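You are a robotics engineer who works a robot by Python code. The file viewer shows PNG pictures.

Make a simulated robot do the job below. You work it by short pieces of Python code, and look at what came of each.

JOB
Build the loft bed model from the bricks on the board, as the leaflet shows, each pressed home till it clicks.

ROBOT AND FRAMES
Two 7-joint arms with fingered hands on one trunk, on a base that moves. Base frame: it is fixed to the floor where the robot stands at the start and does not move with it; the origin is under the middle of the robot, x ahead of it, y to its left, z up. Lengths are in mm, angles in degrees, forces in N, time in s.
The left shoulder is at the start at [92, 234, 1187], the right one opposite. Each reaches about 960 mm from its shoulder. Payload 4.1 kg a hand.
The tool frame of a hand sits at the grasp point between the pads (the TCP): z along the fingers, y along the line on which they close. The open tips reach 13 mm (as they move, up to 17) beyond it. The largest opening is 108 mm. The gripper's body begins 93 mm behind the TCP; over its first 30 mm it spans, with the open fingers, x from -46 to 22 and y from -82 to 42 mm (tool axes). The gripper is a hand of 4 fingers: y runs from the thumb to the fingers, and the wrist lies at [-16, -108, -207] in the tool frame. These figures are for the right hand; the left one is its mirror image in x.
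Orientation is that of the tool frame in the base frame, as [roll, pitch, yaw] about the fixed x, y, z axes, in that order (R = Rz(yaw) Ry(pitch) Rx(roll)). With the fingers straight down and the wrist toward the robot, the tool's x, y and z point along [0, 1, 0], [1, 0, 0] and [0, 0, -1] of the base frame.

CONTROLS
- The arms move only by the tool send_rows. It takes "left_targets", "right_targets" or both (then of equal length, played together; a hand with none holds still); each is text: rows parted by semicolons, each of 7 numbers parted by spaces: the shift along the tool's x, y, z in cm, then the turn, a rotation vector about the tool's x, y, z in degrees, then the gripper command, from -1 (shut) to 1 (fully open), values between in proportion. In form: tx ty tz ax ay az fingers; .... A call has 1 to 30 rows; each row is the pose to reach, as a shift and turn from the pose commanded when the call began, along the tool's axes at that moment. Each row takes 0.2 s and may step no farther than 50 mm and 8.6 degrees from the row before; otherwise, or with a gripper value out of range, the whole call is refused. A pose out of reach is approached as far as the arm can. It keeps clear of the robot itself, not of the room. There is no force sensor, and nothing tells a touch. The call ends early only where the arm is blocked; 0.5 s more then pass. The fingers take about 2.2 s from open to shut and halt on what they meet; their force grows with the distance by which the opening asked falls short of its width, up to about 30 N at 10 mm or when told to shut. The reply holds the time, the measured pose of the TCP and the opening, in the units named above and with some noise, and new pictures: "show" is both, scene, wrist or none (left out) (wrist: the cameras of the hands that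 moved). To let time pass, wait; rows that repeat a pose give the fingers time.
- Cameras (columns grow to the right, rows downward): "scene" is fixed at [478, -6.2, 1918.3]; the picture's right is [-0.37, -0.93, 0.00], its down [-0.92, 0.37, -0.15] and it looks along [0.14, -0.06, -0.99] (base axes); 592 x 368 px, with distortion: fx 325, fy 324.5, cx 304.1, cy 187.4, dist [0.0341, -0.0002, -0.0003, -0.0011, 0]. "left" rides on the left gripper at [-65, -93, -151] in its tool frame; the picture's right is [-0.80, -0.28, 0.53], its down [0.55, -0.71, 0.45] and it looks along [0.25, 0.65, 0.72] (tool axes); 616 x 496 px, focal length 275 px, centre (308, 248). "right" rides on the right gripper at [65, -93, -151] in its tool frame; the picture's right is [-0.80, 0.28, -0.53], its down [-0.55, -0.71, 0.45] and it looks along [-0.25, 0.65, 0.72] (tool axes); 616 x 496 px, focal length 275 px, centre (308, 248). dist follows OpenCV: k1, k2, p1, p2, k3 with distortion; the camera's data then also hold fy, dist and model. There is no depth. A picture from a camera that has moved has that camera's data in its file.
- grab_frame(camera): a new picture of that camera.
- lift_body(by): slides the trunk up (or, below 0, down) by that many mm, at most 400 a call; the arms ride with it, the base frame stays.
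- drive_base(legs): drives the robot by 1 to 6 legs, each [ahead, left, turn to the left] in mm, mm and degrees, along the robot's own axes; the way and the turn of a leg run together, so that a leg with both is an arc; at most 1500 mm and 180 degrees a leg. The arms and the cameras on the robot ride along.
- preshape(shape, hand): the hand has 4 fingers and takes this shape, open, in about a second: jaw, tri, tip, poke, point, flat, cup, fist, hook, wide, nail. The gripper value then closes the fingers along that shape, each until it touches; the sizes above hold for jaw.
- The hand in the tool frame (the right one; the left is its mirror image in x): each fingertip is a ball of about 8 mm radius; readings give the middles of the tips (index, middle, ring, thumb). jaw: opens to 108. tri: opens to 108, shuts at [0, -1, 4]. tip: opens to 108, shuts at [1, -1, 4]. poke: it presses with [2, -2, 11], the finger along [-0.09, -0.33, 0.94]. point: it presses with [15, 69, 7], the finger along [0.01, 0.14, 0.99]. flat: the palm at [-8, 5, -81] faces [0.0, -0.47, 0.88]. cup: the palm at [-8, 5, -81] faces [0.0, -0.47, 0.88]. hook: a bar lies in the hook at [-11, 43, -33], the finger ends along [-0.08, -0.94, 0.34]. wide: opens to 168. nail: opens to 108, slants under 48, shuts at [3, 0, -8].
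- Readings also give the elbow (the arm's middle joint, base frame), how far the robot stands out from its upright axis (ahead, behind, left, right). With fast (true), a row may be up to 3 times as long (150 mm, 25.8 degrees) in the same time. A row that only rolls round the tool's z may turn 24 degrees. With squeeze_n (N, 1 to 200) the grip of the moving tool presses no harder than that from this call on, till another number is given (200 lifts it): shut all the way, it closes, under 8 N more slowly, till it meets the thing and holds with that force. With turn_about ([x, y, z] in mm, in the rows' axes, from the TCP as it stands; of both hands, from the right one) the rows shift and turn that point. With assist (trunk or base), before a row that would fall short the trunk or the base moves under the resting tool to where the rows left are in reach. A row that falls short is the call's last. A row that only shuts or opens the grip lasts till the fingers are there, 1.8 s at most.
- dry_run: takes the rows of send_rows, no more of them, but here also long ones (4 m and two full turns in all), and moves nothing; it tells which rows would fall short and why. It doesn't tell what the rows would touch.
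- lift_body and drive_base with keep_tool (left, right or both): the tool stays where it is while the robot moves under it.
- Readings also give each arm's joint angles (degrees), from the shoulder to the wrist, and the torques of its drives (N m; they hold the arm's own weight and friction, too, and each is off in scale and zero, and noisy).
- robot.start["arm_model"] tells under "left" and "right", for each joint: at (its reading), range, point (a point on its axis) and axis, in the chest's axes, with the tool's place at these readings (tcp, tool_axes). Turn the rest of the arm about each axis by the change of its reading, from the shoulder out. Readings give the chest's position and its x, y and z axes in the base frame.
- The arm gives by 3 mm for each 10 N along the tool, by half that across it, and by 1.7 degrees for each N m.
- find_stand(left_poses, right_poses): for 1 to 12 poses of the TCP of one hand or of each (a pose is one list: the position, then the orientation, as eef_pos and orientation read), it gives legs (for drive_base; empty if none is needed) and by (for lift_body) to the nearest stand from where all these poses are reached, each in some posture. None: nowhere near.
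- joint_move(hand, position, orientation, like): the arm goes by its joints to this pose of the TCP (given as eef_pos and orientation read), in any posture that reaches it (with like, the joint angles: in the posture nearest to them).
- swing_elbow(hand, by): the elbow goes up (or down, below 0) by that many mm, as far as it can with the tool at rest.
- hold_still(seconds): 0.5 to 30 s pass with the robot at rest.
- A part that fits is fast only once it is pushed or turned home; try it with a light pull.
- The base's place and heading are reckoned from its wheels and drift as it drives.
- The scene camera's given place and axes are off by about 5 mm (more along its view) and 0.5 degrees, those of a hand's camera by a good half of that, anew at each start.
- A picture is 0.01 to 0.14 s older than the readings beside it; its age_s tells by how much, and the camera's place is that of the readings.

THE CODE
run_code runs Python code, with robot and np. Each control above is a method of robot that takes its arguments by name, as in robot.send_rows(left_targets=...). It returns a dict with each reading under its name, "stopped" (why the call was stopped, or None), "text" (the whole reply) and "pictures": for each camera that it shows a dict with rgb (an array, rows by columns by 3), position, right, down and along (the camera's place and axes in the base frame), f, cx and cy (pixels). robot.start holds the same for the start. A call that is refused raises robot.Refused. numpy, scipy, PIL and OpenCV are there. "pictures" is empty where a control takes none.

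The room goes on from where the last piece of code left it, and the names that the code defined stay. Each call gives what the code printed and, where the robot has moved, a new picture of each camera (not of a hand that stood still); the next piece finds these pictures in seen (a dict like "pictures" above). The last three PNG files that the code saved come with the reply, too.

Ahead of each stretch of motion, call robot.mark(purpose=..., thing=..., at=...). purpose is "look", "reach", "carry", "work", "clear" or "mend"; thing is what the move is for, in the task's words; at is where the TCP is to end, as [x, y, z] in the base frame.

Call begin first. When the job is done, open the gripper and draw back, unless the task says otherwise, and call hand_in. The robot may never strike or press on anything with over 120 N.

Request:
begin()

```text
The code runs in /workdir/runs/start0.
clock: 0.0
left_eef_pos: [581.6, 100.6, 1138.9]
left_orientation: [-179.8, -0.1, 90.0]
left_grip_width: 107.8
left_shape: jaw
left_fingertips: [[-9.2, 60.7, 4.1], [10.2, 61.6, 3.6], [27.8, 61.8, 0.2], [6.9, -61.4, 1.4]]
left_joint angles: [83.9, 54.0, -53.2, 128.8, 68.8, -101.8, 86.7]
left_joint torques: [22.92, 6.23, 9.26, -2.14, -1.07, -0.12, 0.25]
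left_elbow: [412.3, 438.5, 1233.4]
right_eef_pos: [451.0, -319.6, 1116.7]
right_orientation: [-179.9, 0.0, 90.0]
right_grip_width: 107.8
right_shape: jaw
right_fingertips: [[8.2, 60.8, 4.0], [-9.5, 62.6, 3.7], [-27.3, 61.9, -0.3], [-7.5, -61.3, 2.3]]
right_joint angles: [39.5, 85.7, -1.9, 127.9, -96.7, 94.1, -131.3]
right_joint torques: [11.32, 13.63, 10.58, -1.5, 0.33, -0.72, 0.12]
right_elbow: [194.8, -602.0, 1195.0]
trunk travel left (down, up): [-675.0, 265.0]
robot x, y, heading: [-0.9, 1.3, 0.0]
stands out: [664.0, 289.0, 510.0, 682.0]
chest position: [4.3, -1.3, 1168.9]
chest axes: [[1.0, 0.0, -0.0035], [0.0, 1.0, 0.001], [0.0035, -0.001, 1.0]]
at 0 s; pictures: scene, right, left
```

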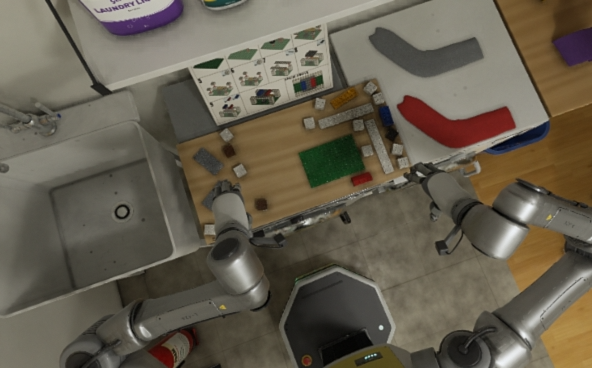

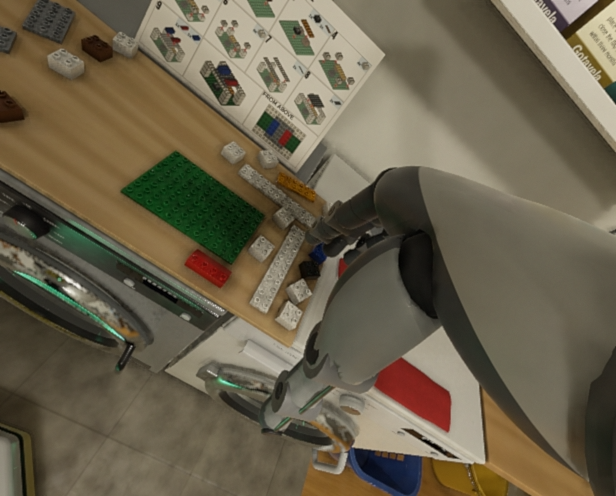

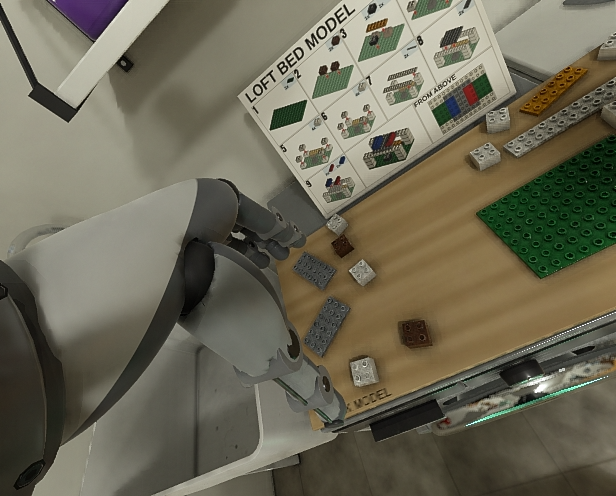

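```python
import numpy as np, cv2, os
from PIL import Image
print(os.getcwd())
print(robot.start.keys())
for k,v in robot.start.items():
    if k not in ('pictures','text'): print(k, v)
P=robot.start['pictures']
for k,v in P.items():
    print(k,{a:(b if a!='rgb' else b.shape) for a,b in v.items()})
    Image.fromarray(v['rgb']).save(f'start_{k}.png')
def crop(img,x0,y0,x1,y1,s,name):
    c=img[y0:y1,x0:x1]
    c=cv2.resize(c,None,fx=s,fy=s,interpolation=cv2.INTER_CUBIC)
    Image.fromarray(c).save(name)
crop(P['left']['rgb'],230,0,530,230,4,'a.png')
crop(P['right']['rgb'],130,0,400,180,4,'b.png')
crop(P['scene']['rgb'],170,10,440,250,4,'c.png')
```

```text
/workdir/runs/start0
dict_keys(['stopped', 'text', 'clock', 'left_eef_pos', 'left_orientation', 'left_grip_width', 'left_shape', 'left_fingertips', 'left_joint angles', 'left_joint torques', 'left_elbow', 'right_eef_pos', 'right_orientation', 'right_grip_width', 'right_shape', 'right_fingertips', 'right_joint angles', 'right_joint torques', 'right_elbow', 'trunk travel left (down, up)', 'robot x, y, heading', 'stands out', 'chest position', 'chest axes', 'pictures', 'arm_model'])
stopped None
clock 0.0
left_eef_pos [581.6, 100.6, 1138.9]
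left_orientation [-179.8, -0.1, 90.0]
left_grip_width 107.8
left_shape jaw
left_fingertips [[-9.2, 60.7, 4.1], [10.2, 61.6, 3.6], [27.8, 61.8, 0.2], [6.9, -61.4, 1.4]]
left_joint angles [83.9, 54.0, -53.2, 128.8, 68.8, -101.8, 86.7]
left_joint torques [22.92, 6.23, 9.26, -2.14, -1.07, -0.12, 0.25]
left_elbow [412.3, 438.5, 1233.4]
right_eef_pos [451.0, -319.6, 1116.7]
right_orientation [-179.9, 0.0, 90.0]
right_grip_width 107.8
right_shape jaw
right_fingertips [[8.2, 60.8, 4.0], [-9.5, 62.6, 3.7], [-27.3, 61.9, -0.3], [-7.5, -61.3, 2.3]]
right_joint angles [39.5, 85.7, -1.9, 127.9, -96.7, 94.1, -131.3]
right_joint torques [11.32, 13.63, 10.58, -1.5, 0.33, -0.72, 0.12]
right_elbow [194.8, -602.0, 1195.0]
trunk travel left (down, up) [-675.0, 265.0]
robot x, y, heading [-0.9, 1.3, 0.0]
stands out [664.0, 289.0, 510.0, 682.0]
chest position [4.3, -1.3, 1168.9]
chest axes [[1.0, 0.0, -0.0035], [0.0, 1.0, 0.001], [0.0035, -0.001, 1.0]]
arm_model {'left': {'at': [83.95, 53.97, -53.21, 128.82, 68.81, -101.83, 86.69], 'range': [[-66.0, 170.0], [-23.0, 147.0], [-147.0, 147.0], [2.0, 144.0], [-164.0, 164.0], [-115.0, 115.0], [-172.0, 172.0]], 'point': [[65.9, 166.8, 0.4], [87.4, 234.7, 19.0], [178.9, 303.2, 30.3], [409.3, 438.9, 67.2], [431.1, 335.0, 97.2], [465.0, 119.5, 181.2], [498.4, 119.5, 137.4]], 'axis': [[0.001, -0.9556, -0.2946], [0.1021, -0.2929, 0.9507], [-0.7962, -0.597, -0.0985], [0.2754, -0.2127, -0.9375], [0.0794, 0.9769, -0.1983], [-0.7937, -0.0584, -0.6056], [-0.6066, 0.0008, 0.795]], 'slides': [False, False, False, False, False, False, False], 'tcp': [574.5, 103.1, -25.1], 'tool_axes': [[0.0, 1.0, -0.001], [1.0, 0.0, 0.006], [0.006, -0.001, -1.0]]}, 'right': {'at': [39.47, 85.73, -1.91, 127.86, -96.73, 94.13, -131.35], 'range': [[-66.0, 170.0], [-23.0, 147.0], [-147.0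, 147.0], [2.0, 144.0], [-164.0, 164.0], [-115.0, 115.0], [-172.0, 172.0]], 'point': [[65.9, -164.5, 0.7], [79.7, -236.6, 5.6], [106.4, -348.3, 6.4], [193.6, -602.9, 26.6], [265.4, -544.2, 86.3], [334.3, -333.0, 158.9], [367.7, -333.1, 115.2]], 'axis': [[-0.001, -0.955, 0.2965], [-0.7698, -0.1885, -0.6099], [0.2326, -0.9726, 0.007], [-0.5684, -0.1301, 0.8124], [0.4803, 0.7492, 0.456], [-0.5968, 0.6602, -0.4561], [0.6066, -0.001, -0.795]], 'slides': [False, False, False, False, False, False, False], 'tcp': [443.8, -317.1, -47.4], 'tool_axes': [[0.0002, 1.0, -0.0011], [1.0, -0.0001, 0.006], [0.006, -0.0011, -1.0]]}}
scene {'position': array([ 478. ,   -6.2, 1918.3]), 'right': array([-0.3726, -0.928 ,  0.    ]), 'down': array([-0.9168,  0.3682, -0.1544]), 'along': array([ 0.1433, -0.0575, -0.988 ]), 'f': 325.0, 'cx': 304.1, 'cy': 187.4, 'fy': 324.5, 'dist': array([ 0.0341, -0.0002, -0.0003, -0.0011,  0.    ]), 'model': 'radial', 'age_s': 0.111, 'rgb': (368, 592, 3)}
right {'position': array([ 358.5, -254.7, 1267.1]), 'right': array([ 0.2837, -0.7978,  0.5321]), 'down': array([-0.7062, -0.5491, -0.4469]), 'along': array([ 0.6487, -0.2489, -0.7192]), 'f': 274.7, 'cx': 308.0, 'cy': 248.0, 'age_s': 0.041, 'rgb': (496, 616, 3)}
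left {'position': array([ 489.6,   36.4, 1290.1]), 'right': array([-0.2851, -0.7972, -0.5321]), 'down': array([-0.7062,  0.55  , -0.4458]), 'along': array([ 0.6481,  0.2488, -0.7198]), 'f': 274.7, 'cx': 308.0, 'cy': 248.0, 'age_s': 0.022, 'rgb': (496, 616, 3)}
at 0 s; pictures: a.png, b.png, c.png
```

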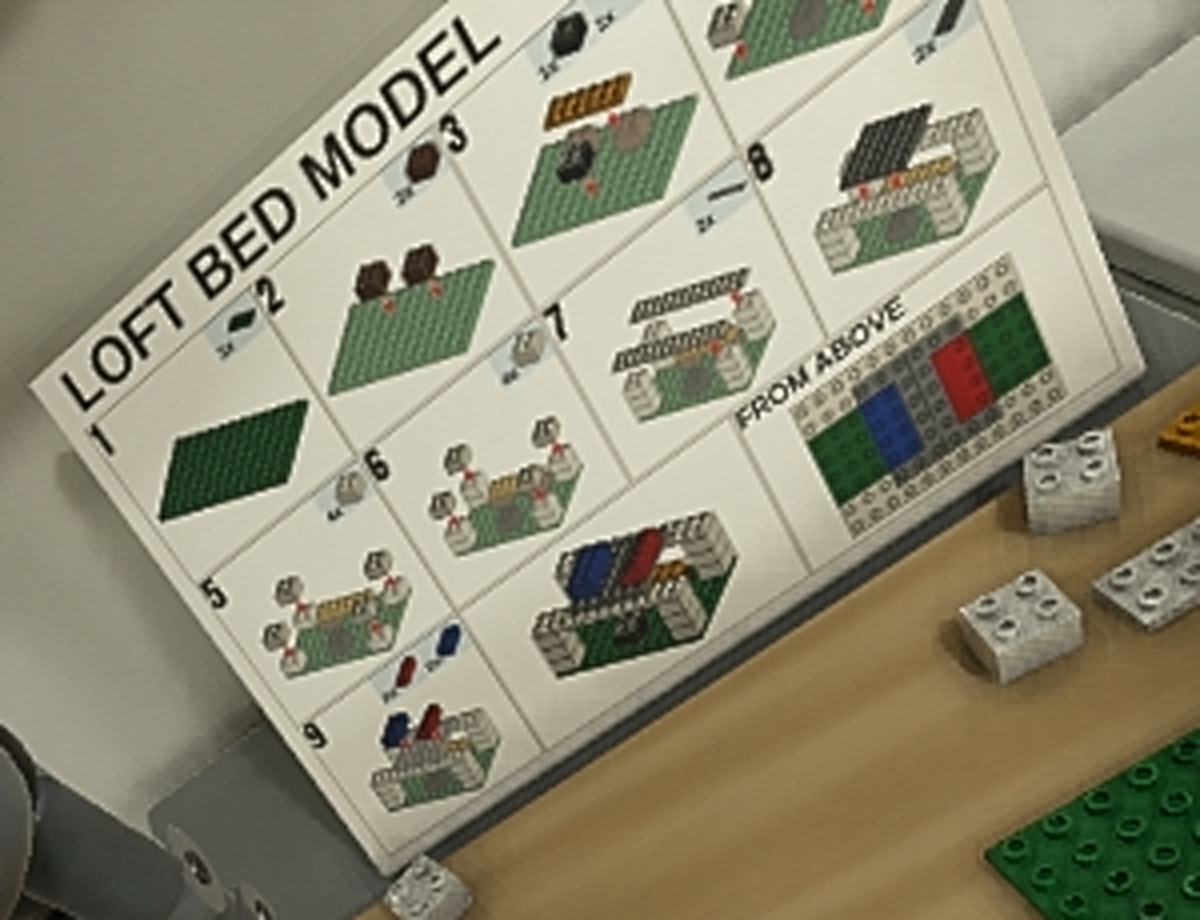

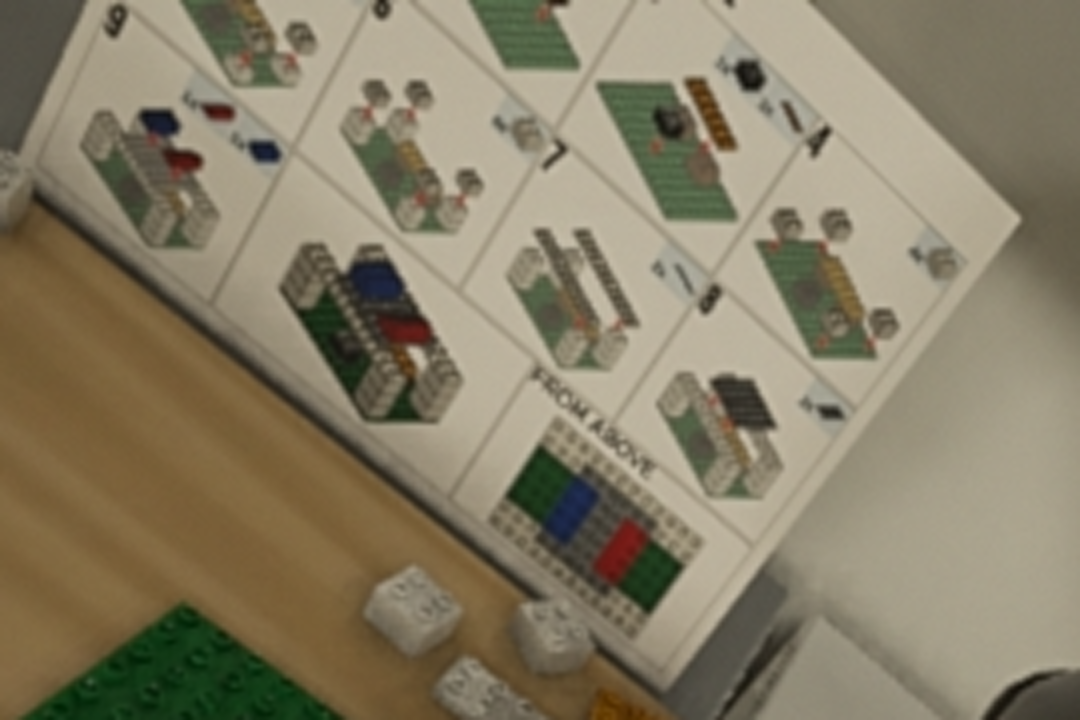

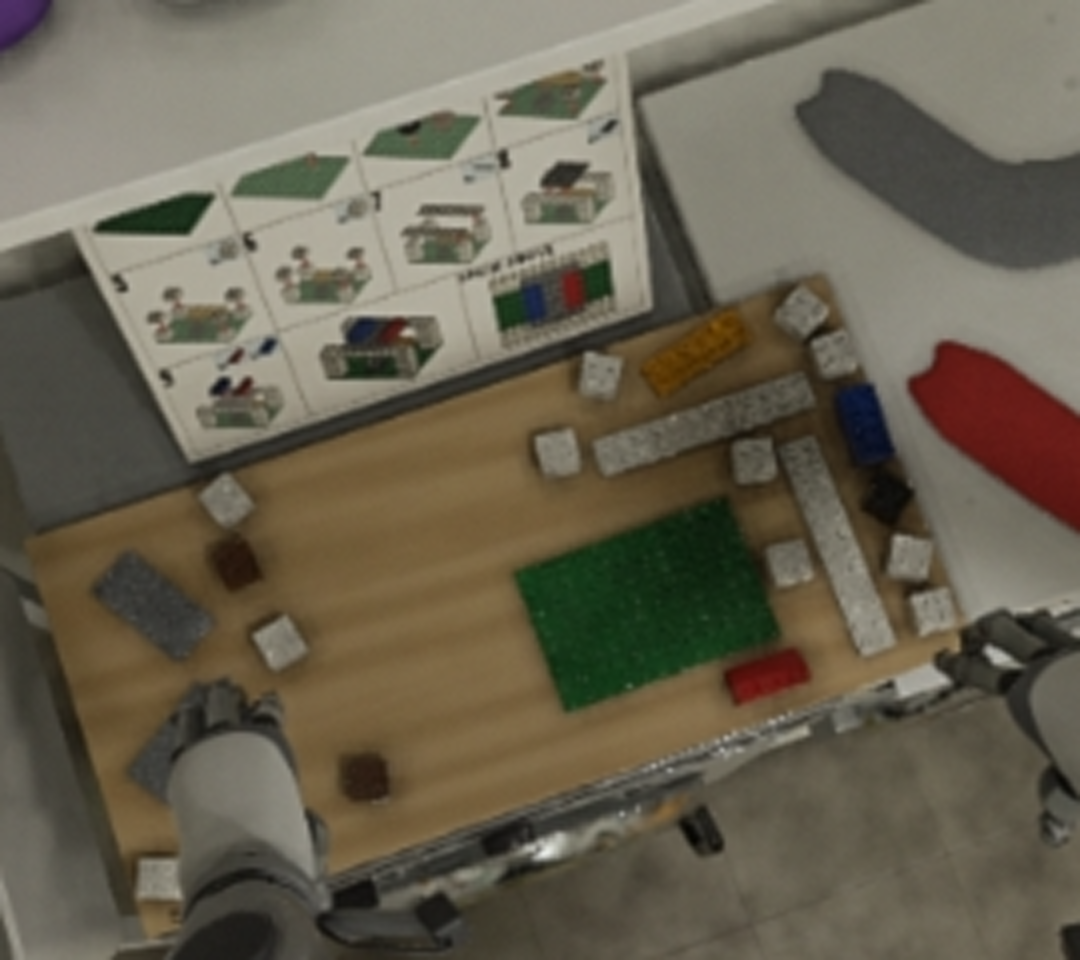

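```python
import time
from scipy.spatial.transform import Rotation as Rot
def grab(cam,n=1):
    ims=[]
    for i in range(n):
        r=robot.grab_frame(camera=cam)
        p=r['pictures'][cam]
        ims.append(p['rgb'].astype(np.float32))
    p=dict(p); p['avg']=np.mean(ims,0); p['rgb']=np.clip(p['avg']+0.5,0,255).astype(np.uint8); p['r']={k:v for k,v in r.items() if k not in('pictures','text')}
    return p
t=time.time()
r=robot.grab_frame(camera='left'); print(r['text'], time.time()-t)
S0=grab('scene',8); L0=grab('left',8); R0=grab('right',8)
print(S0['r'].get('clock'),R0['r'].get('clock'))
for p in (S0,L0,R0): print({a:b for a,b in p.items() if a not in('rgb','avg','r')})
def save(img,name): Image.fromarray(np.clip(img,0,255).astype(np.uint8)).save(name)
def crop(img,x0,y0,x1,y1,s,name,grid=0):
    c=img[y0:y1,x0:x1]
    c=cv2.resize(c,None,fx=s,fy=s,interpolation=cv2.INTER_CUBIC)
    c=np.clip(c,0,255).astype(np.uint8).copy()
    if grid:
        for x in range((x0//grid+1)*grid,x1,grid):
            X=int((x-x0+0.5)*s); cv2.line(c,(X,0),(X,8),(255,0,0),1); cv2.putText(c,str(x),(X-10,20),0,0.4,(255,255,0),1)
        for y in range((y0//grid+1)*grid,y1,grid):
            Y=int((y-y0+0.5)*s); cv2.line(c,(0,Y),(8,Y),(255,0,0),1); cv2.putText(c,str(y),(10,Y+4),0,0.4,(255,255,0),1)
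    Image.fromarray(c).save(name)
crop(L0['avg'],260,190,616,440,3,'a.png',20)
crop(R0['avg'],110,130,380,350,4,'b.png',20)
crop(S0['avg'],290,70,430,200,7,'c.png',10)
```

```text
taken 0.9199957847595215
None None
{'position': array([ 478. ,   -6.2, 1918.3]), 'right': array([-0.3726, -0.928 ,  0.    ]), 'down': array([-0.9168,  0.3682, -0.1544]), 'along': array([ 0.1433, -0.0575, -0.988 ]), 'f': 325.0, 'cx': 304.1, 'cy': 187.4, 'fy': 324.5, 'dist': array([ 0.0341, -0.0002, -0.0003, -0.0011,  0.    ]), 'model': 'radial', 'age_s': 0.111}
{'position': array([ 489.6,   36.4, 1290.1]), 'right': array([-0.2851, -0.7972, -0.5321]), 'down': array([-0.7062,  0.55  , -0.4458]), 'along': array([ 0.6481,  0.2488, -0.7198]), 'f': 274.7, 'cx': 308.0, 'cy': 248.0, 'age_s': 0.022}
{'position': array([ 358.5, -254.7, 1267.1]), 'right': array([ 0.2837, -0.7978,  0.5321]), 'down': array([-0.7062, -0.5491, -0.4469]), 'along': array([ 0.6487, -0.2489, -0.7192]), 'f': 274.7, 'cx': 308.0, 'cy': 248.0, 'age_s': 0.041}
at 0 s; pictures: a.png, b.png, c.png
```

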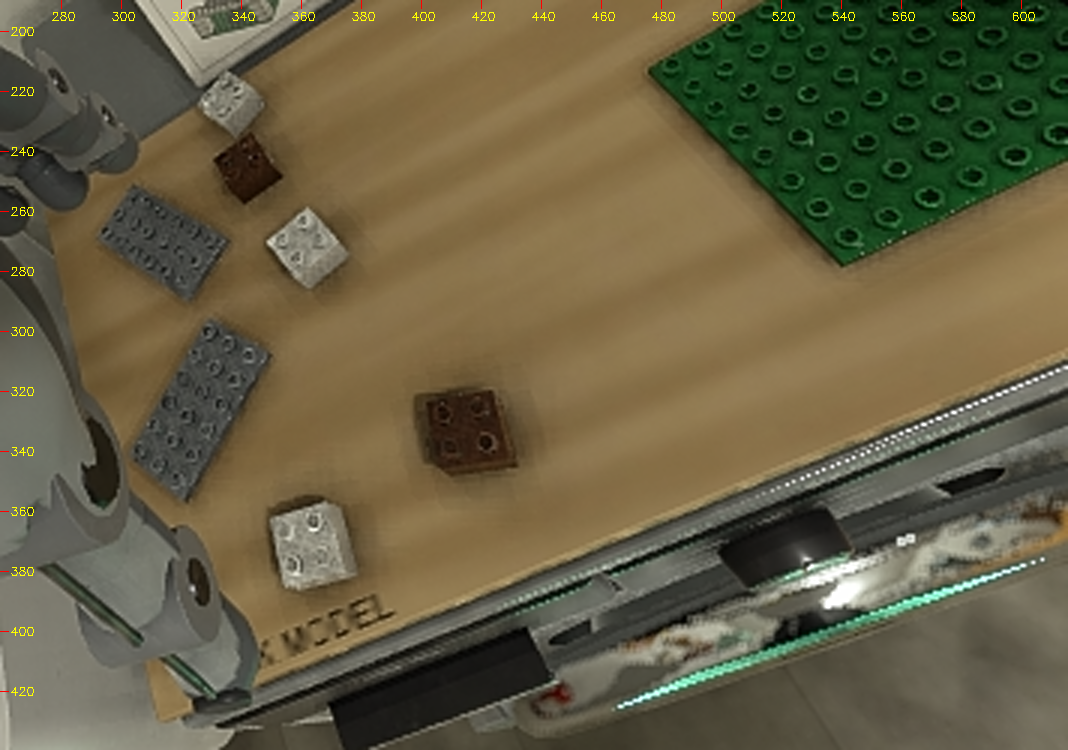

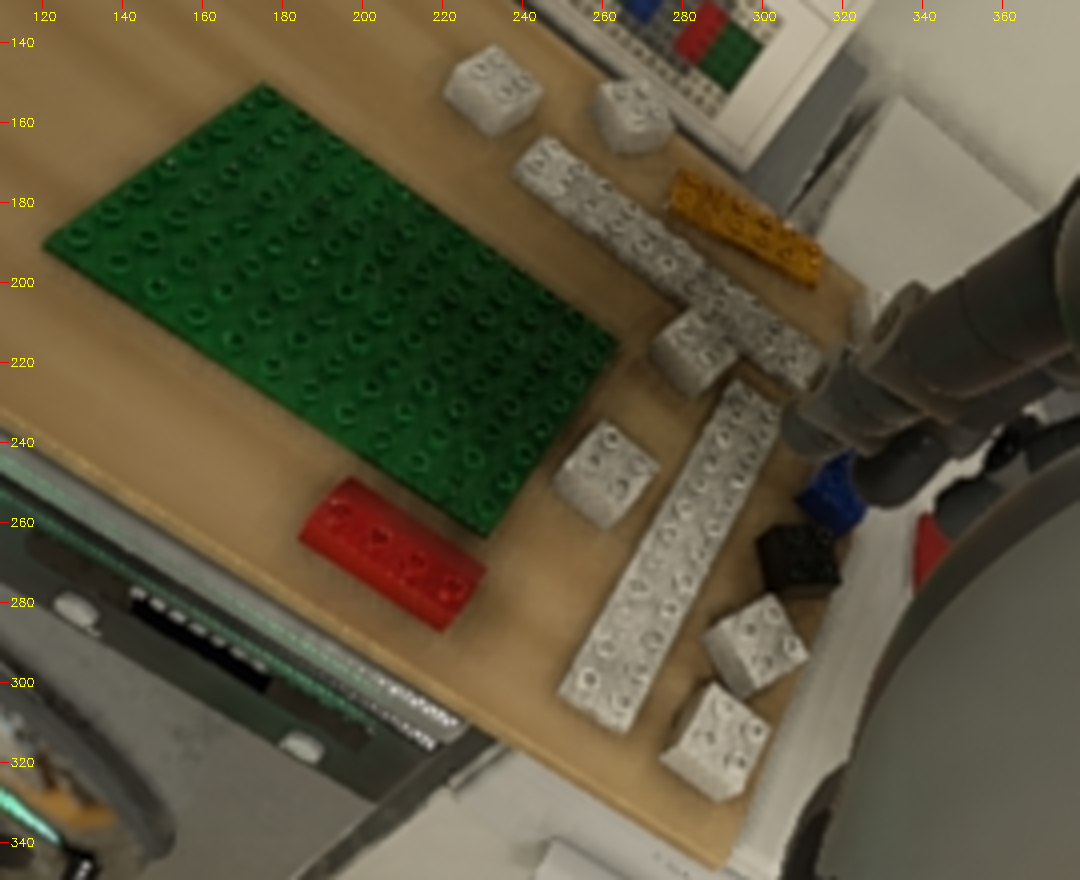

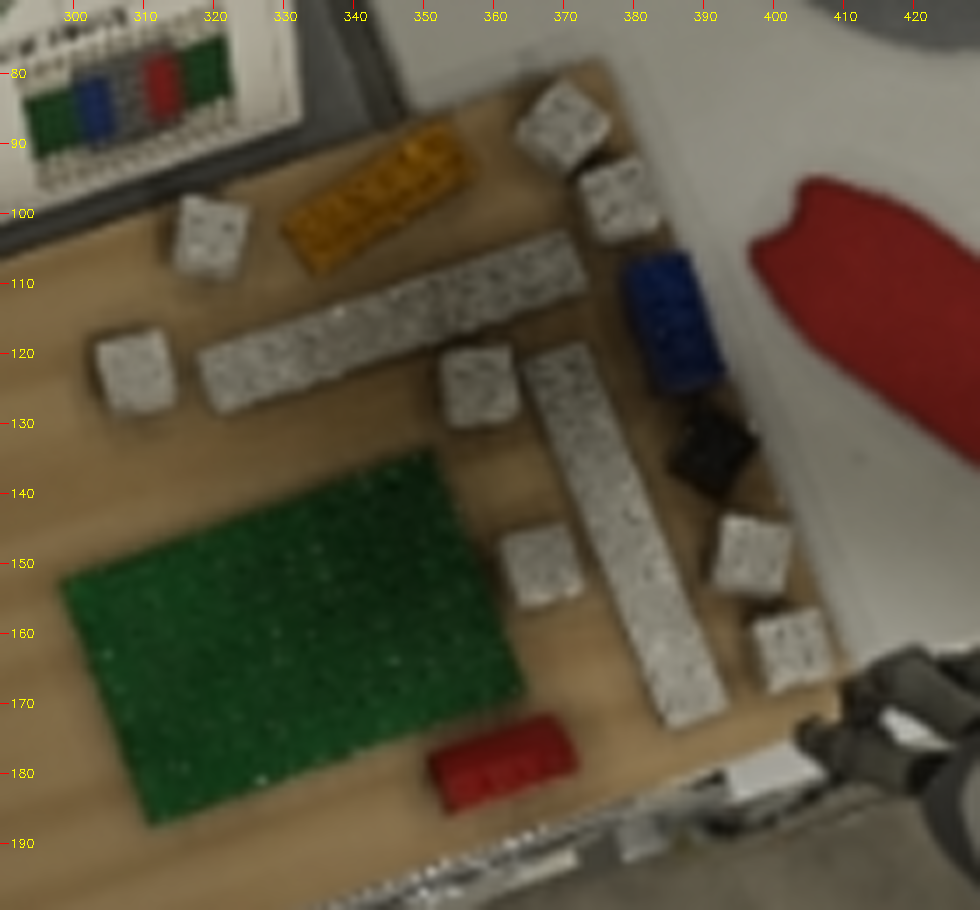

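```python
def camR(p): return np.stack([p['right'],p['down'],p['along']],1)  # cols = cam axes in base
def Kof(p): return np.array([[p['f'],0,p['cx']],[0,p.get('fy',p['f']),p['cy']],[0,0,1.]])
def ray(p,uv):
    uv=np.atleast_2d(np.array(uv,float))
    if 'dist' in p:
        xy=cv2.undistortPoints(uv.reshape(-1,1,2),Kof(p),np.array(p['dist'])).reshape(-1,2)
    else:
        xy=(uv-[p['cx'],p['cy']])/p['f']
    d=np.c_[xy,np.ones(len(xy))]@camR(p).T
    return d/np.linalg.norm(d,axis=1,keepdims=True)
def onz(p,uv,z):
    d=ray(p,uv); t=(z-p['position'][2])/d[:,2]
    return np.squeeze(p['position']+d*t[:,None])
def proj(p,X):
    X=np.array(X,float); sh=X.shape[:-1]; X=X.reshape(-1,3)
    c=(X-p['position'])@camR(p)
    x=c[:,0]/c[:,2]; y=c[:,1]/c[:,2]
    if 'dist' in p:
        k1,k2,p1,p2,k3=p['dist']; r2=x*x+y*y; g=1+k1*r2+k2*r2*r2+k3*r2**3
        x,y=x*g+2*p1*x*y+p2*(r2+2*x*x), y*g+p1*(r2+2*y*y)+2*p2*x*y
    return np.stack([x*p['f']+p['cx'],y*p.get('fy',p['f'])+p['cy']],-1).reshape(*sh,2)
def tri(obs):
    A=np.zeros((3,3));b=np.zeros(3)
    for p,uv in obs:
        d=ray(p,uv)[0]; M=np.eye(3)-np.outer(d,d); A+=M; b+=M@p['position']
    X=np.linalg.solve(A,b)
    return X,[np.round(proj(p,X)-uv,1) for p,uv in obs]
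np.set_printoptions(precision=2,suppress=True,linewidth=160)
print(np.abs(L0['avg']-L0['rgb']).mean(), np.abs(L0['rgb'].astype(float)-P['left']['rgb']).mean())
print(tri([(S0,(298,152.3)),(L0,(475,213)),(R0,(175,150))]))
print(tri([(S0,(310.5,188)),(L0,(539.5,278.5)),(R0,(120,190.5))]))
print(tri([(S0,(351,133.5)),(R0,(264.5,215))]))
print(tri([(S0,(364.8,168.5)),(R0,(230.5,264))]))
def ortho(p,x0,x1,y0,y1,z,s,key='avg'):
    # image: up = +x, left = +y
    xs=np.arange(x1,x0,-1/s); ys=np.arange(y1,y0,-1/s)
    X,Y=np.meshgrid(xs,ys,indexing='ij')
    uv=proj(p,np.stack([X,Y,np.full_like(X,z)],-1)).astype(np.float32)
    im=p[key] if key in p else p['rgb']
    return cv2.remap(im.astype(np.float32),uv[...,0],uv[...,1],cv2.INTER_CUBIC)
def orthog(p,x0,x1,y0,y1,z,s,step=50):
    c=np.clip(ortho(p,x0,x1,y0,y1,z,s),0,255).astype(np.uint8).copy()
    for x in range(int(np.ceil(x0/step))*step,int(x1),step):
        v=int((x1-x)*s); cv2.line(c,(0,v),(10,v),(255,0,0),1); cv2.putText(c,str(x),(12,v+4),0,0.4,(255,255,0),1)
    for y in range(int(np.ceil(y0/step))*step,int(y1),step):
        u=int((y1-y)*s); cv2.line(c,(u,0),(u,10),(255,0,0),1); cv2.putText(c,str(y),(u-12,22),0,0.4,(255,255,0),1)
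    return c
```

```text
0.24924695 3.6321371840525067
(array([741.8 , -93.02, 859.77]), [array([0.8, 2.2]), array([-4.9, -0.8]), array([3.2, 0.8])])
(array([612.09, -87.58, 858.25]), [array([1.4, 2.7]), array([-7. , -1.6]), array([ 4.2, -0.6])])
(array([ 747.55, -287.26,  843.88]), [array([-0.2,  0.1]), array([0.3, 0.1])])
(array([ 618.43, -284.4 ,  828.33]), [array([-0.6,  0.5]), array([1.5, 0.1])])
at 0 s; pictures: none, as the robot has not moved
```

```python
for z in (830,840,850,860,870):
    print(z,'S',onz(S0,[(298,152.3),(310.5,188),(351,133.5),(364.8,168.5)],z)[:,:2].round(0).tolist())
    print(z,'R',onz(R0,[(175,150),(120,190.5),(264.5,215),(230.5,264)],z)[:,:2].round(0).tolist())
    print(z,'L',onz(L0,[(475,213),(539.5,278.5)],z)[:,:2].round(0).tolist())
for p,n in ((S0,'a'),(L0,'b'),(R0,'c')):
    save(orthog(p,520,920,-480,320,855,1.6),n+'.png')
```

```text
830 S [[757.0, -96.0], [626.0, -89.0], [751.0, -292.0], [619.0, -286.0]]
830 R [[767.0, -76.0], [625.0, -73.0], [760.0, -288.0], [616.0, -282.0]]
830 L [[753.0, -106.0], [614.0, -100.0]]
840 S [[755.0, -95.0], [624.0, -88.0], [749.0, -289.0], [618.0, -284.0]]
840 R [[757.0, -81.0], [618.0, -77.0], [751.0, -287.0], [610.0, -281.0]]
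840 L [[747.0, -103.0], [611.0, -97.0]]
850 S [[752.0, -94.0], [623.0, -87.0], [746.0, -286.0], [617.0, -281.0]]
850 R [[748.0, -85.0], [612.0, -81.0], [742.0, -286.0], [604.0, -281.0]]
850 L [[742.0, -100.0], [609.0, -94.0]]
860 S [[750.0, -93.0], [622.0, -87.0], [744.0, -284.0], [615.0, -279.0]]
860 R [[739.0, -89.0], [606.0, -85.0], [732.0, -285.0], [598.0, -280.0]]
860 L [[736.0, -97.0], [606.0, -91.0]]
870 S [[747.0, -92.0], [620.0, -86.0], [741.0, -281.0], [614.0, -276.0]]
870 R [[729.0, -93.0], [600.0, -89.0], [723.0, -285.0], [592.0, -279.0]]
870 L [[730.0, -94.0], [603.0, -88.0]]
at 0 s; pictures: a.png, b.png, c.png
```

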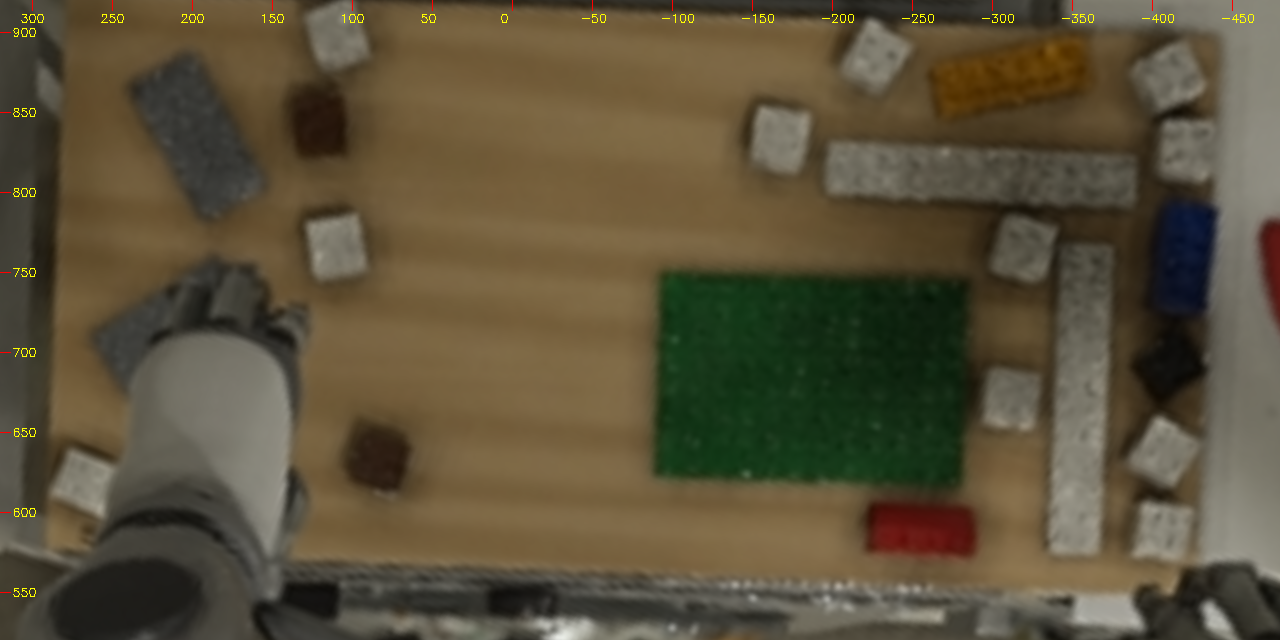

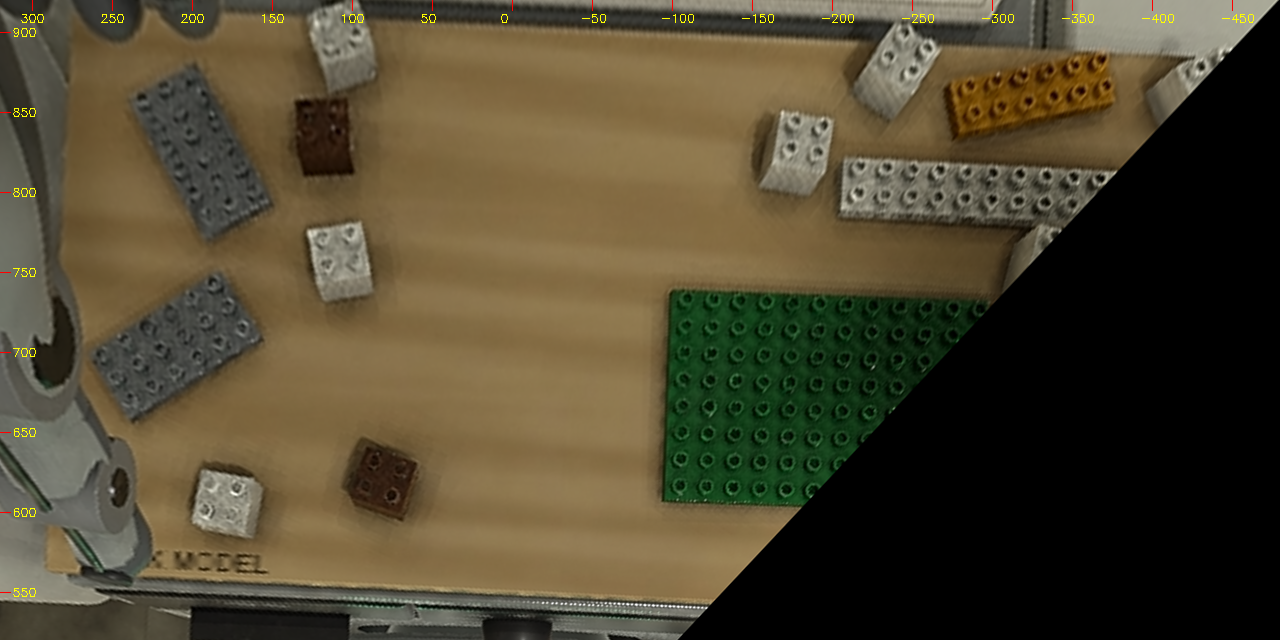

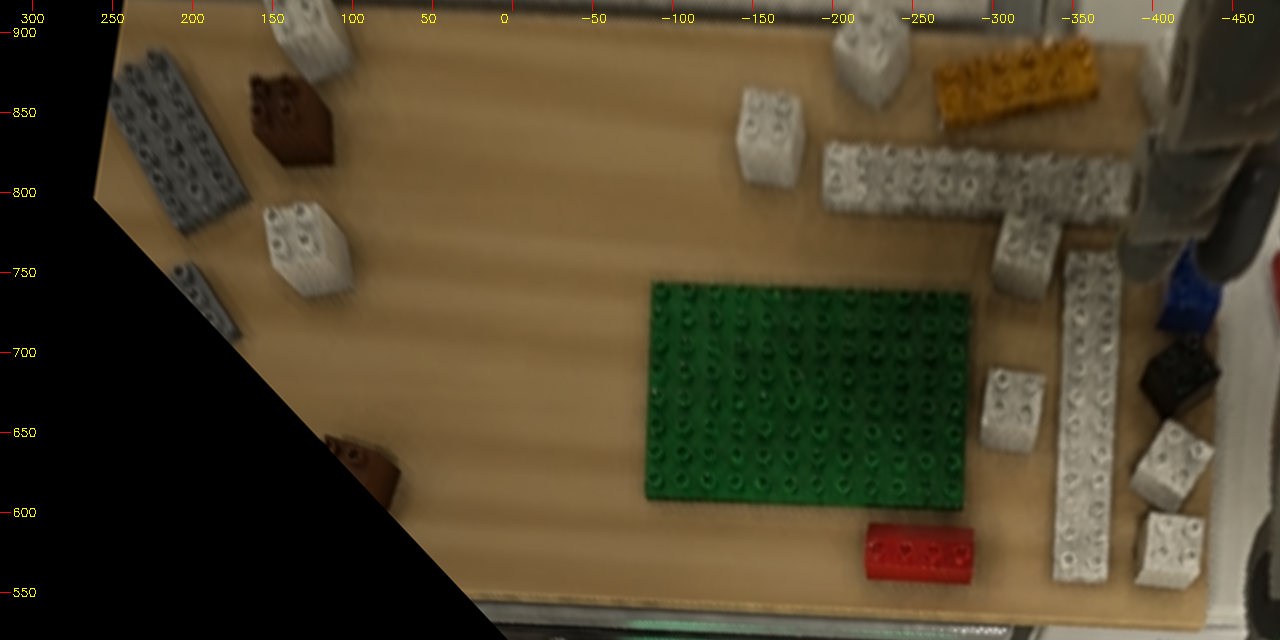

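```python
# leaflet corners
oL={'TL':(236.5,96),'BL':(327,219),'BR':(516,92)}
oR={'BL':(137,45),'BR':(296.5,173),'TR':(385,54.5)}
oS={'BL':(217,125.3),'BR':(333,86.5)}
for k in ('BL','BR'): print(k,tri([(L0,oL[k]),(R0,oR[k]),(S0,oS[k])]))
L0=grab('left',16)
crop(L0['avg'],300,0,440,110,8,'a.png',10)
crop(L0['avg'],400,50,520,150,9,'b.png',10)
crop(L0['avg'],300,110,440,215,8,'c.png',10)
```

```text
BL (array([942.97, 127.08, 840.66]), [array([-2.9, -1. ]), array([1. , 2.2]), array([0.8, 0.9])])
BR (array([ 921.99, -300.05,  845.93]), [array([-5.1,  0.4]), array([0.2, 0.3]), array([1.7, 1. ])])
at 0 s; pictures: a.png, b.png, c.png
```

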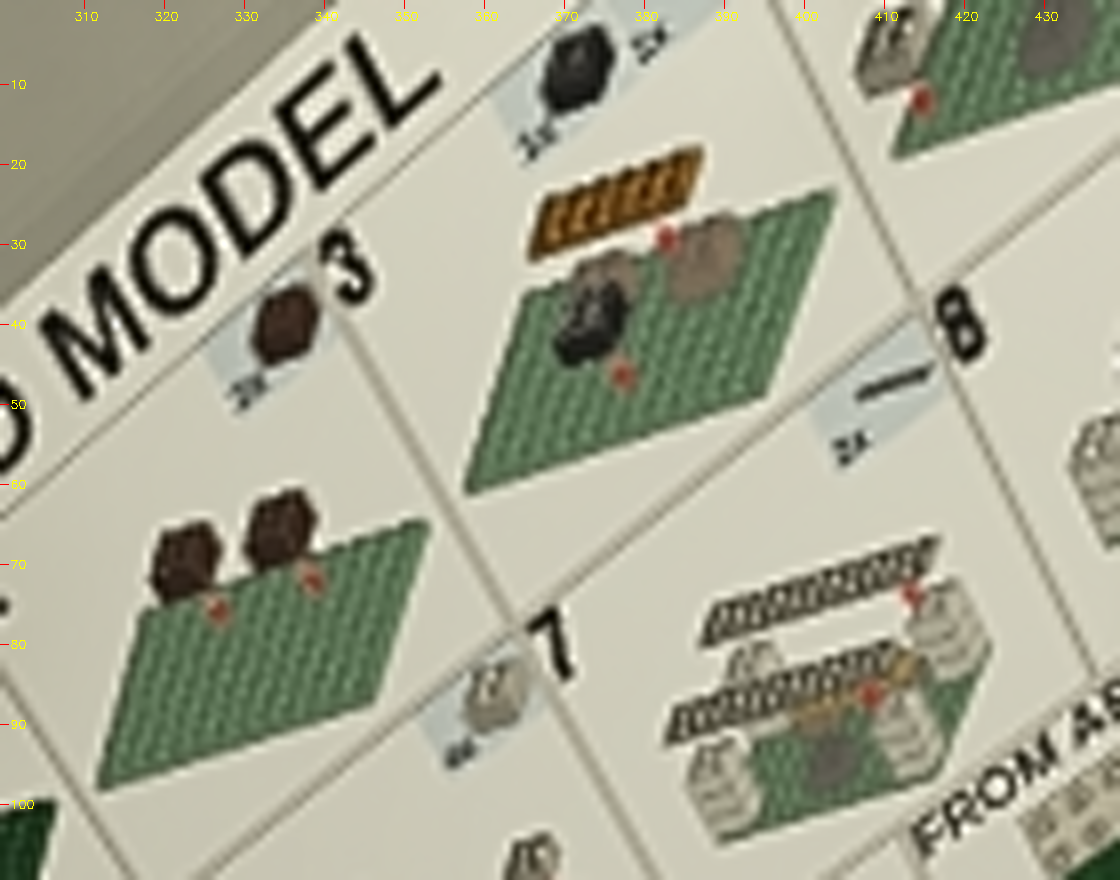

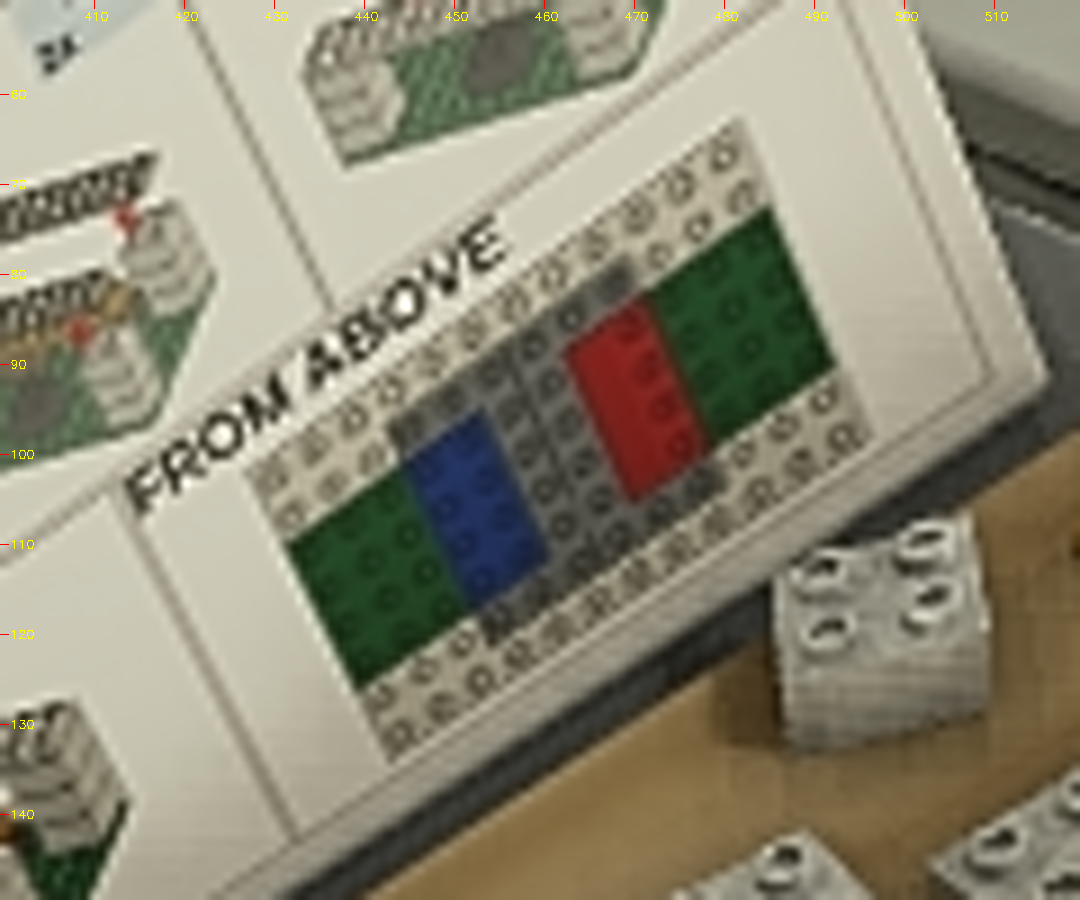

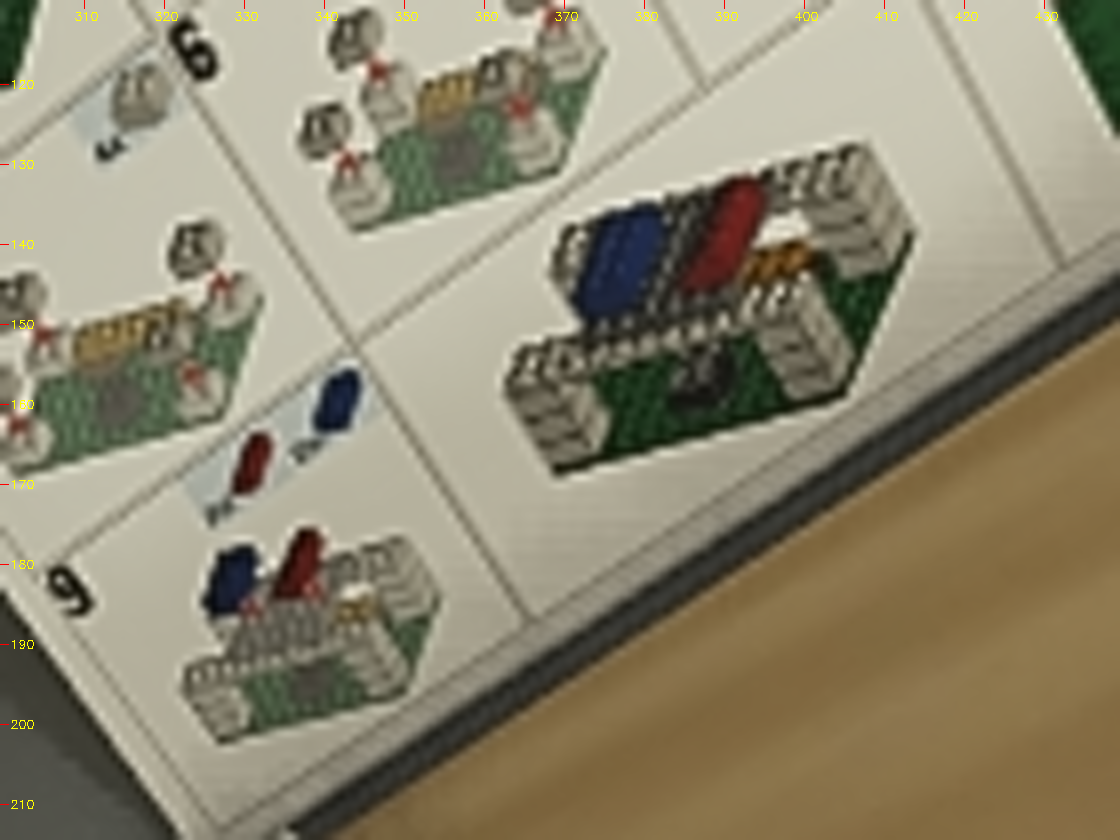

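```python
def line(a,b): return np.cross([*a,1],[*b,1])
def inter(l,m): x=np.cross(l,m); return x[:2]/x[2]
TL=(236.5,96);BL=(327,219);BR=(516,92)
TR=inter(line(TL,(341.5,0)),line(BR,(480,0)));print(TR)
# plane from rays: parallelogram
d=ray(L0,[TL,TR,BR,BL]); 
A=np.stack([d[0],-d[1],d[2]],1); t=np.linalg.solve(A,d[3]); Q=np.array([d[0]*t[0],d[1]*t[1],d[2]*t[2],d[3]])
sc=np.linalg.norm(np.array([943,127,850])-L0['position']); Q=Q*sc+L0['position']; print(Q, np.linalg.norm(Q[1]-Q[0]),np.linalg.norm(Q[3]-Q[0]))
W,H=2100,1485
Hm=cv2.getPerspectiveTransform(np.float32([[0,0],[W,0],[W,H],[0,H]]),np.float32([TL,TR,BR,BL]))
rect=cv2.warpPerspective(L0['avg'],Hm,(W,H),flags=cv2.INTER_LANCZOS4|cv2.WARP_INVERSE_MAP)
save(cv2.resize(rect,None,fx=.6,fy=.6,interpolation=cv2.INTER_AREA),'a.png')
crop(rect,520,150,1600,620,1.2,'b.png',50)
crop(rect,520,1000,2100,1485,0.9,'c.png',50)
```

```text
[443.51 -93.26]
[[1088.25  118.13 1110.13]
 [1074.7  -313.33 1109.07]
 [ 921.23 -309.19  839.69]
 [ 934.77  122.27  840.75]] 431.6777308273674 310.0600522726414
at 0 s; pictures: a.png, b.png, c.png
```

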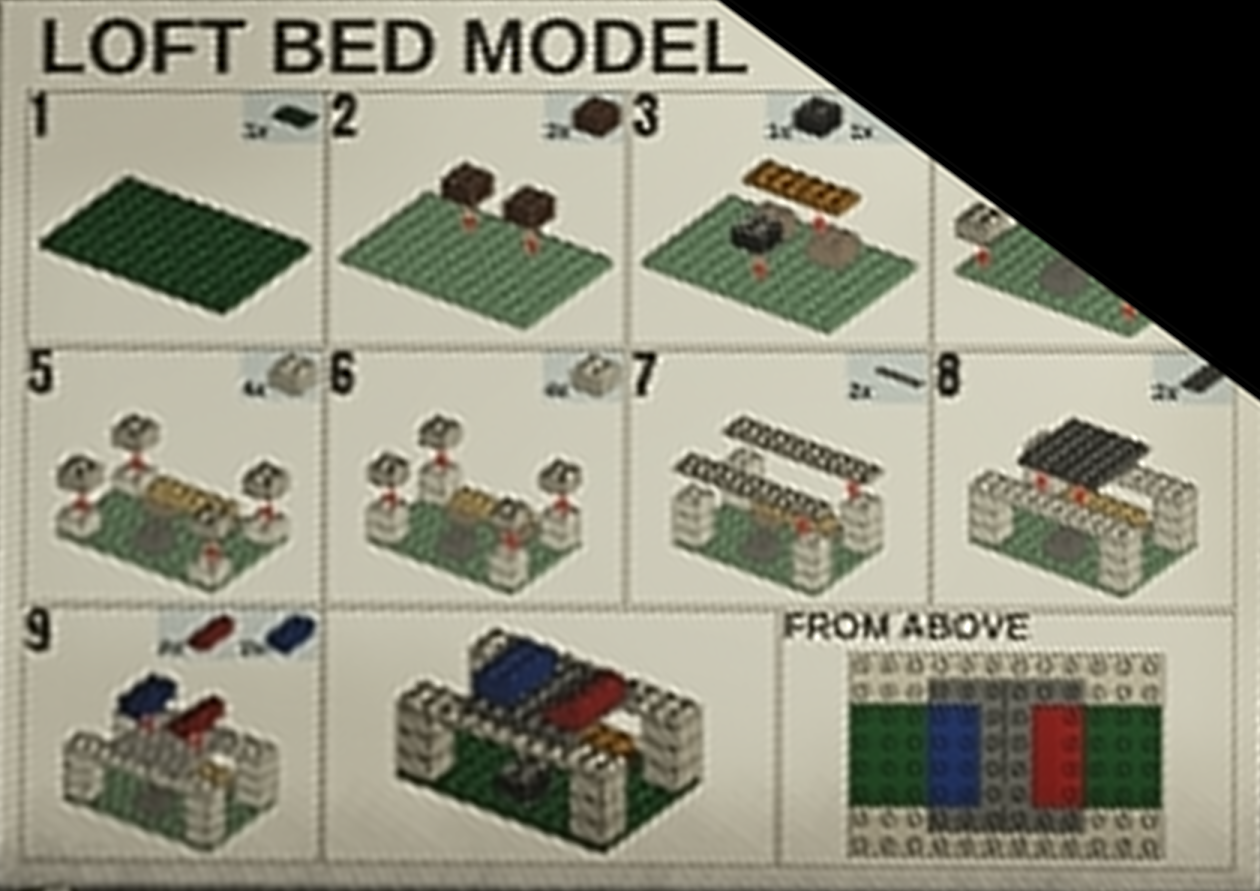

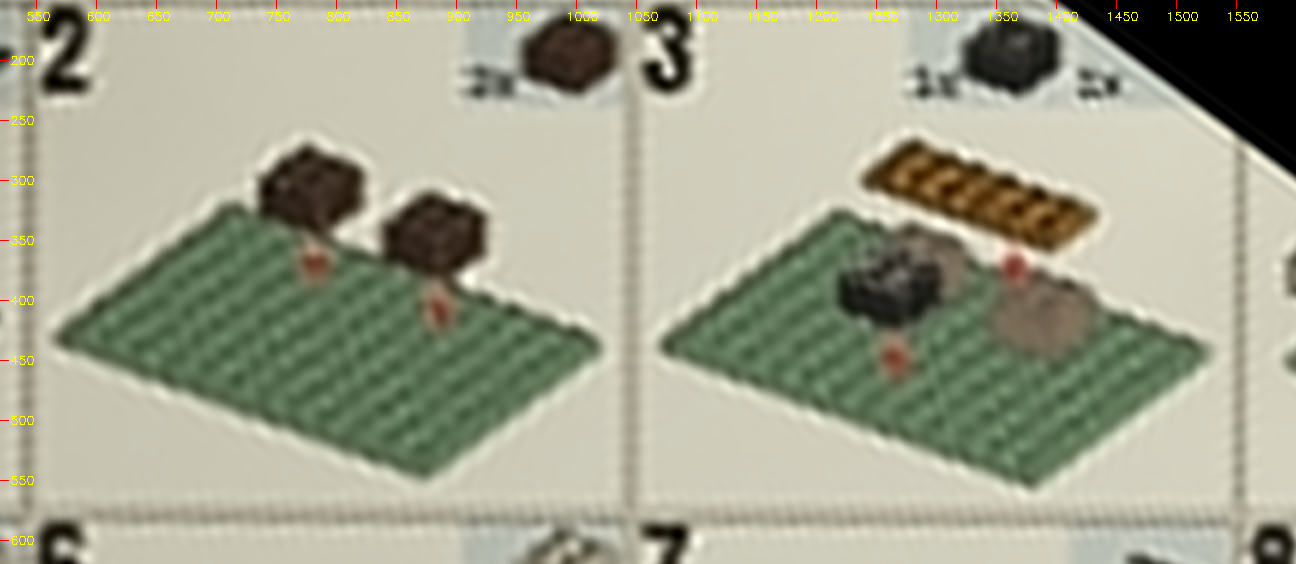

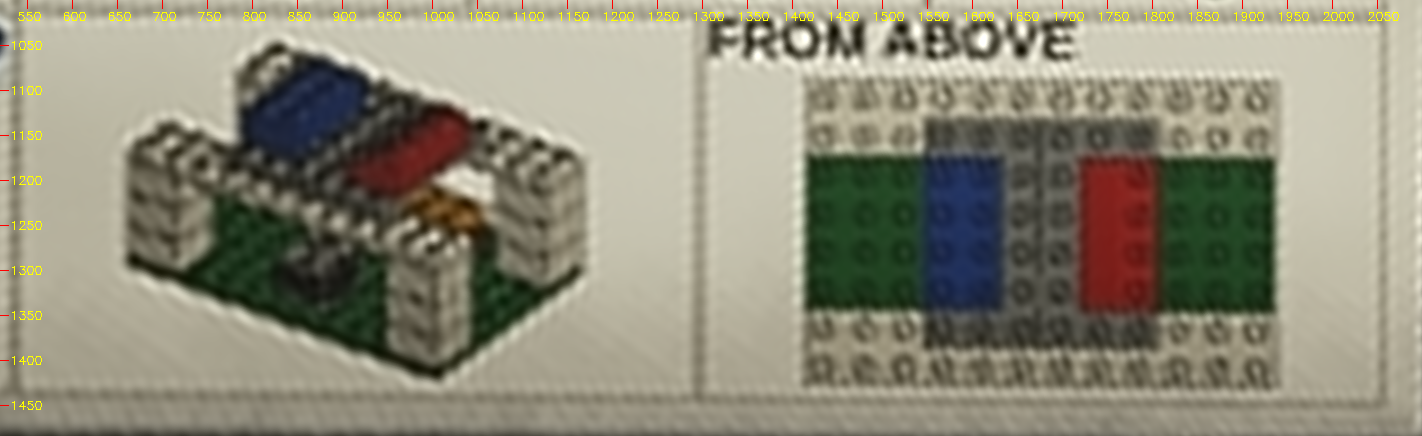

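```python
R0=grab('right',12)
save(orthog(L0,570,920,40,290,886,3.2,step=20),'a.png')
save(orthog(L0,580,760,-300,-70,873,5,step=20),'b.png')
save(orthog(R0,540,920,-450,-130,886,3,step=20),'c.png')
```

```text
at 0 s; pictures: a.png, b.png, c.png
```

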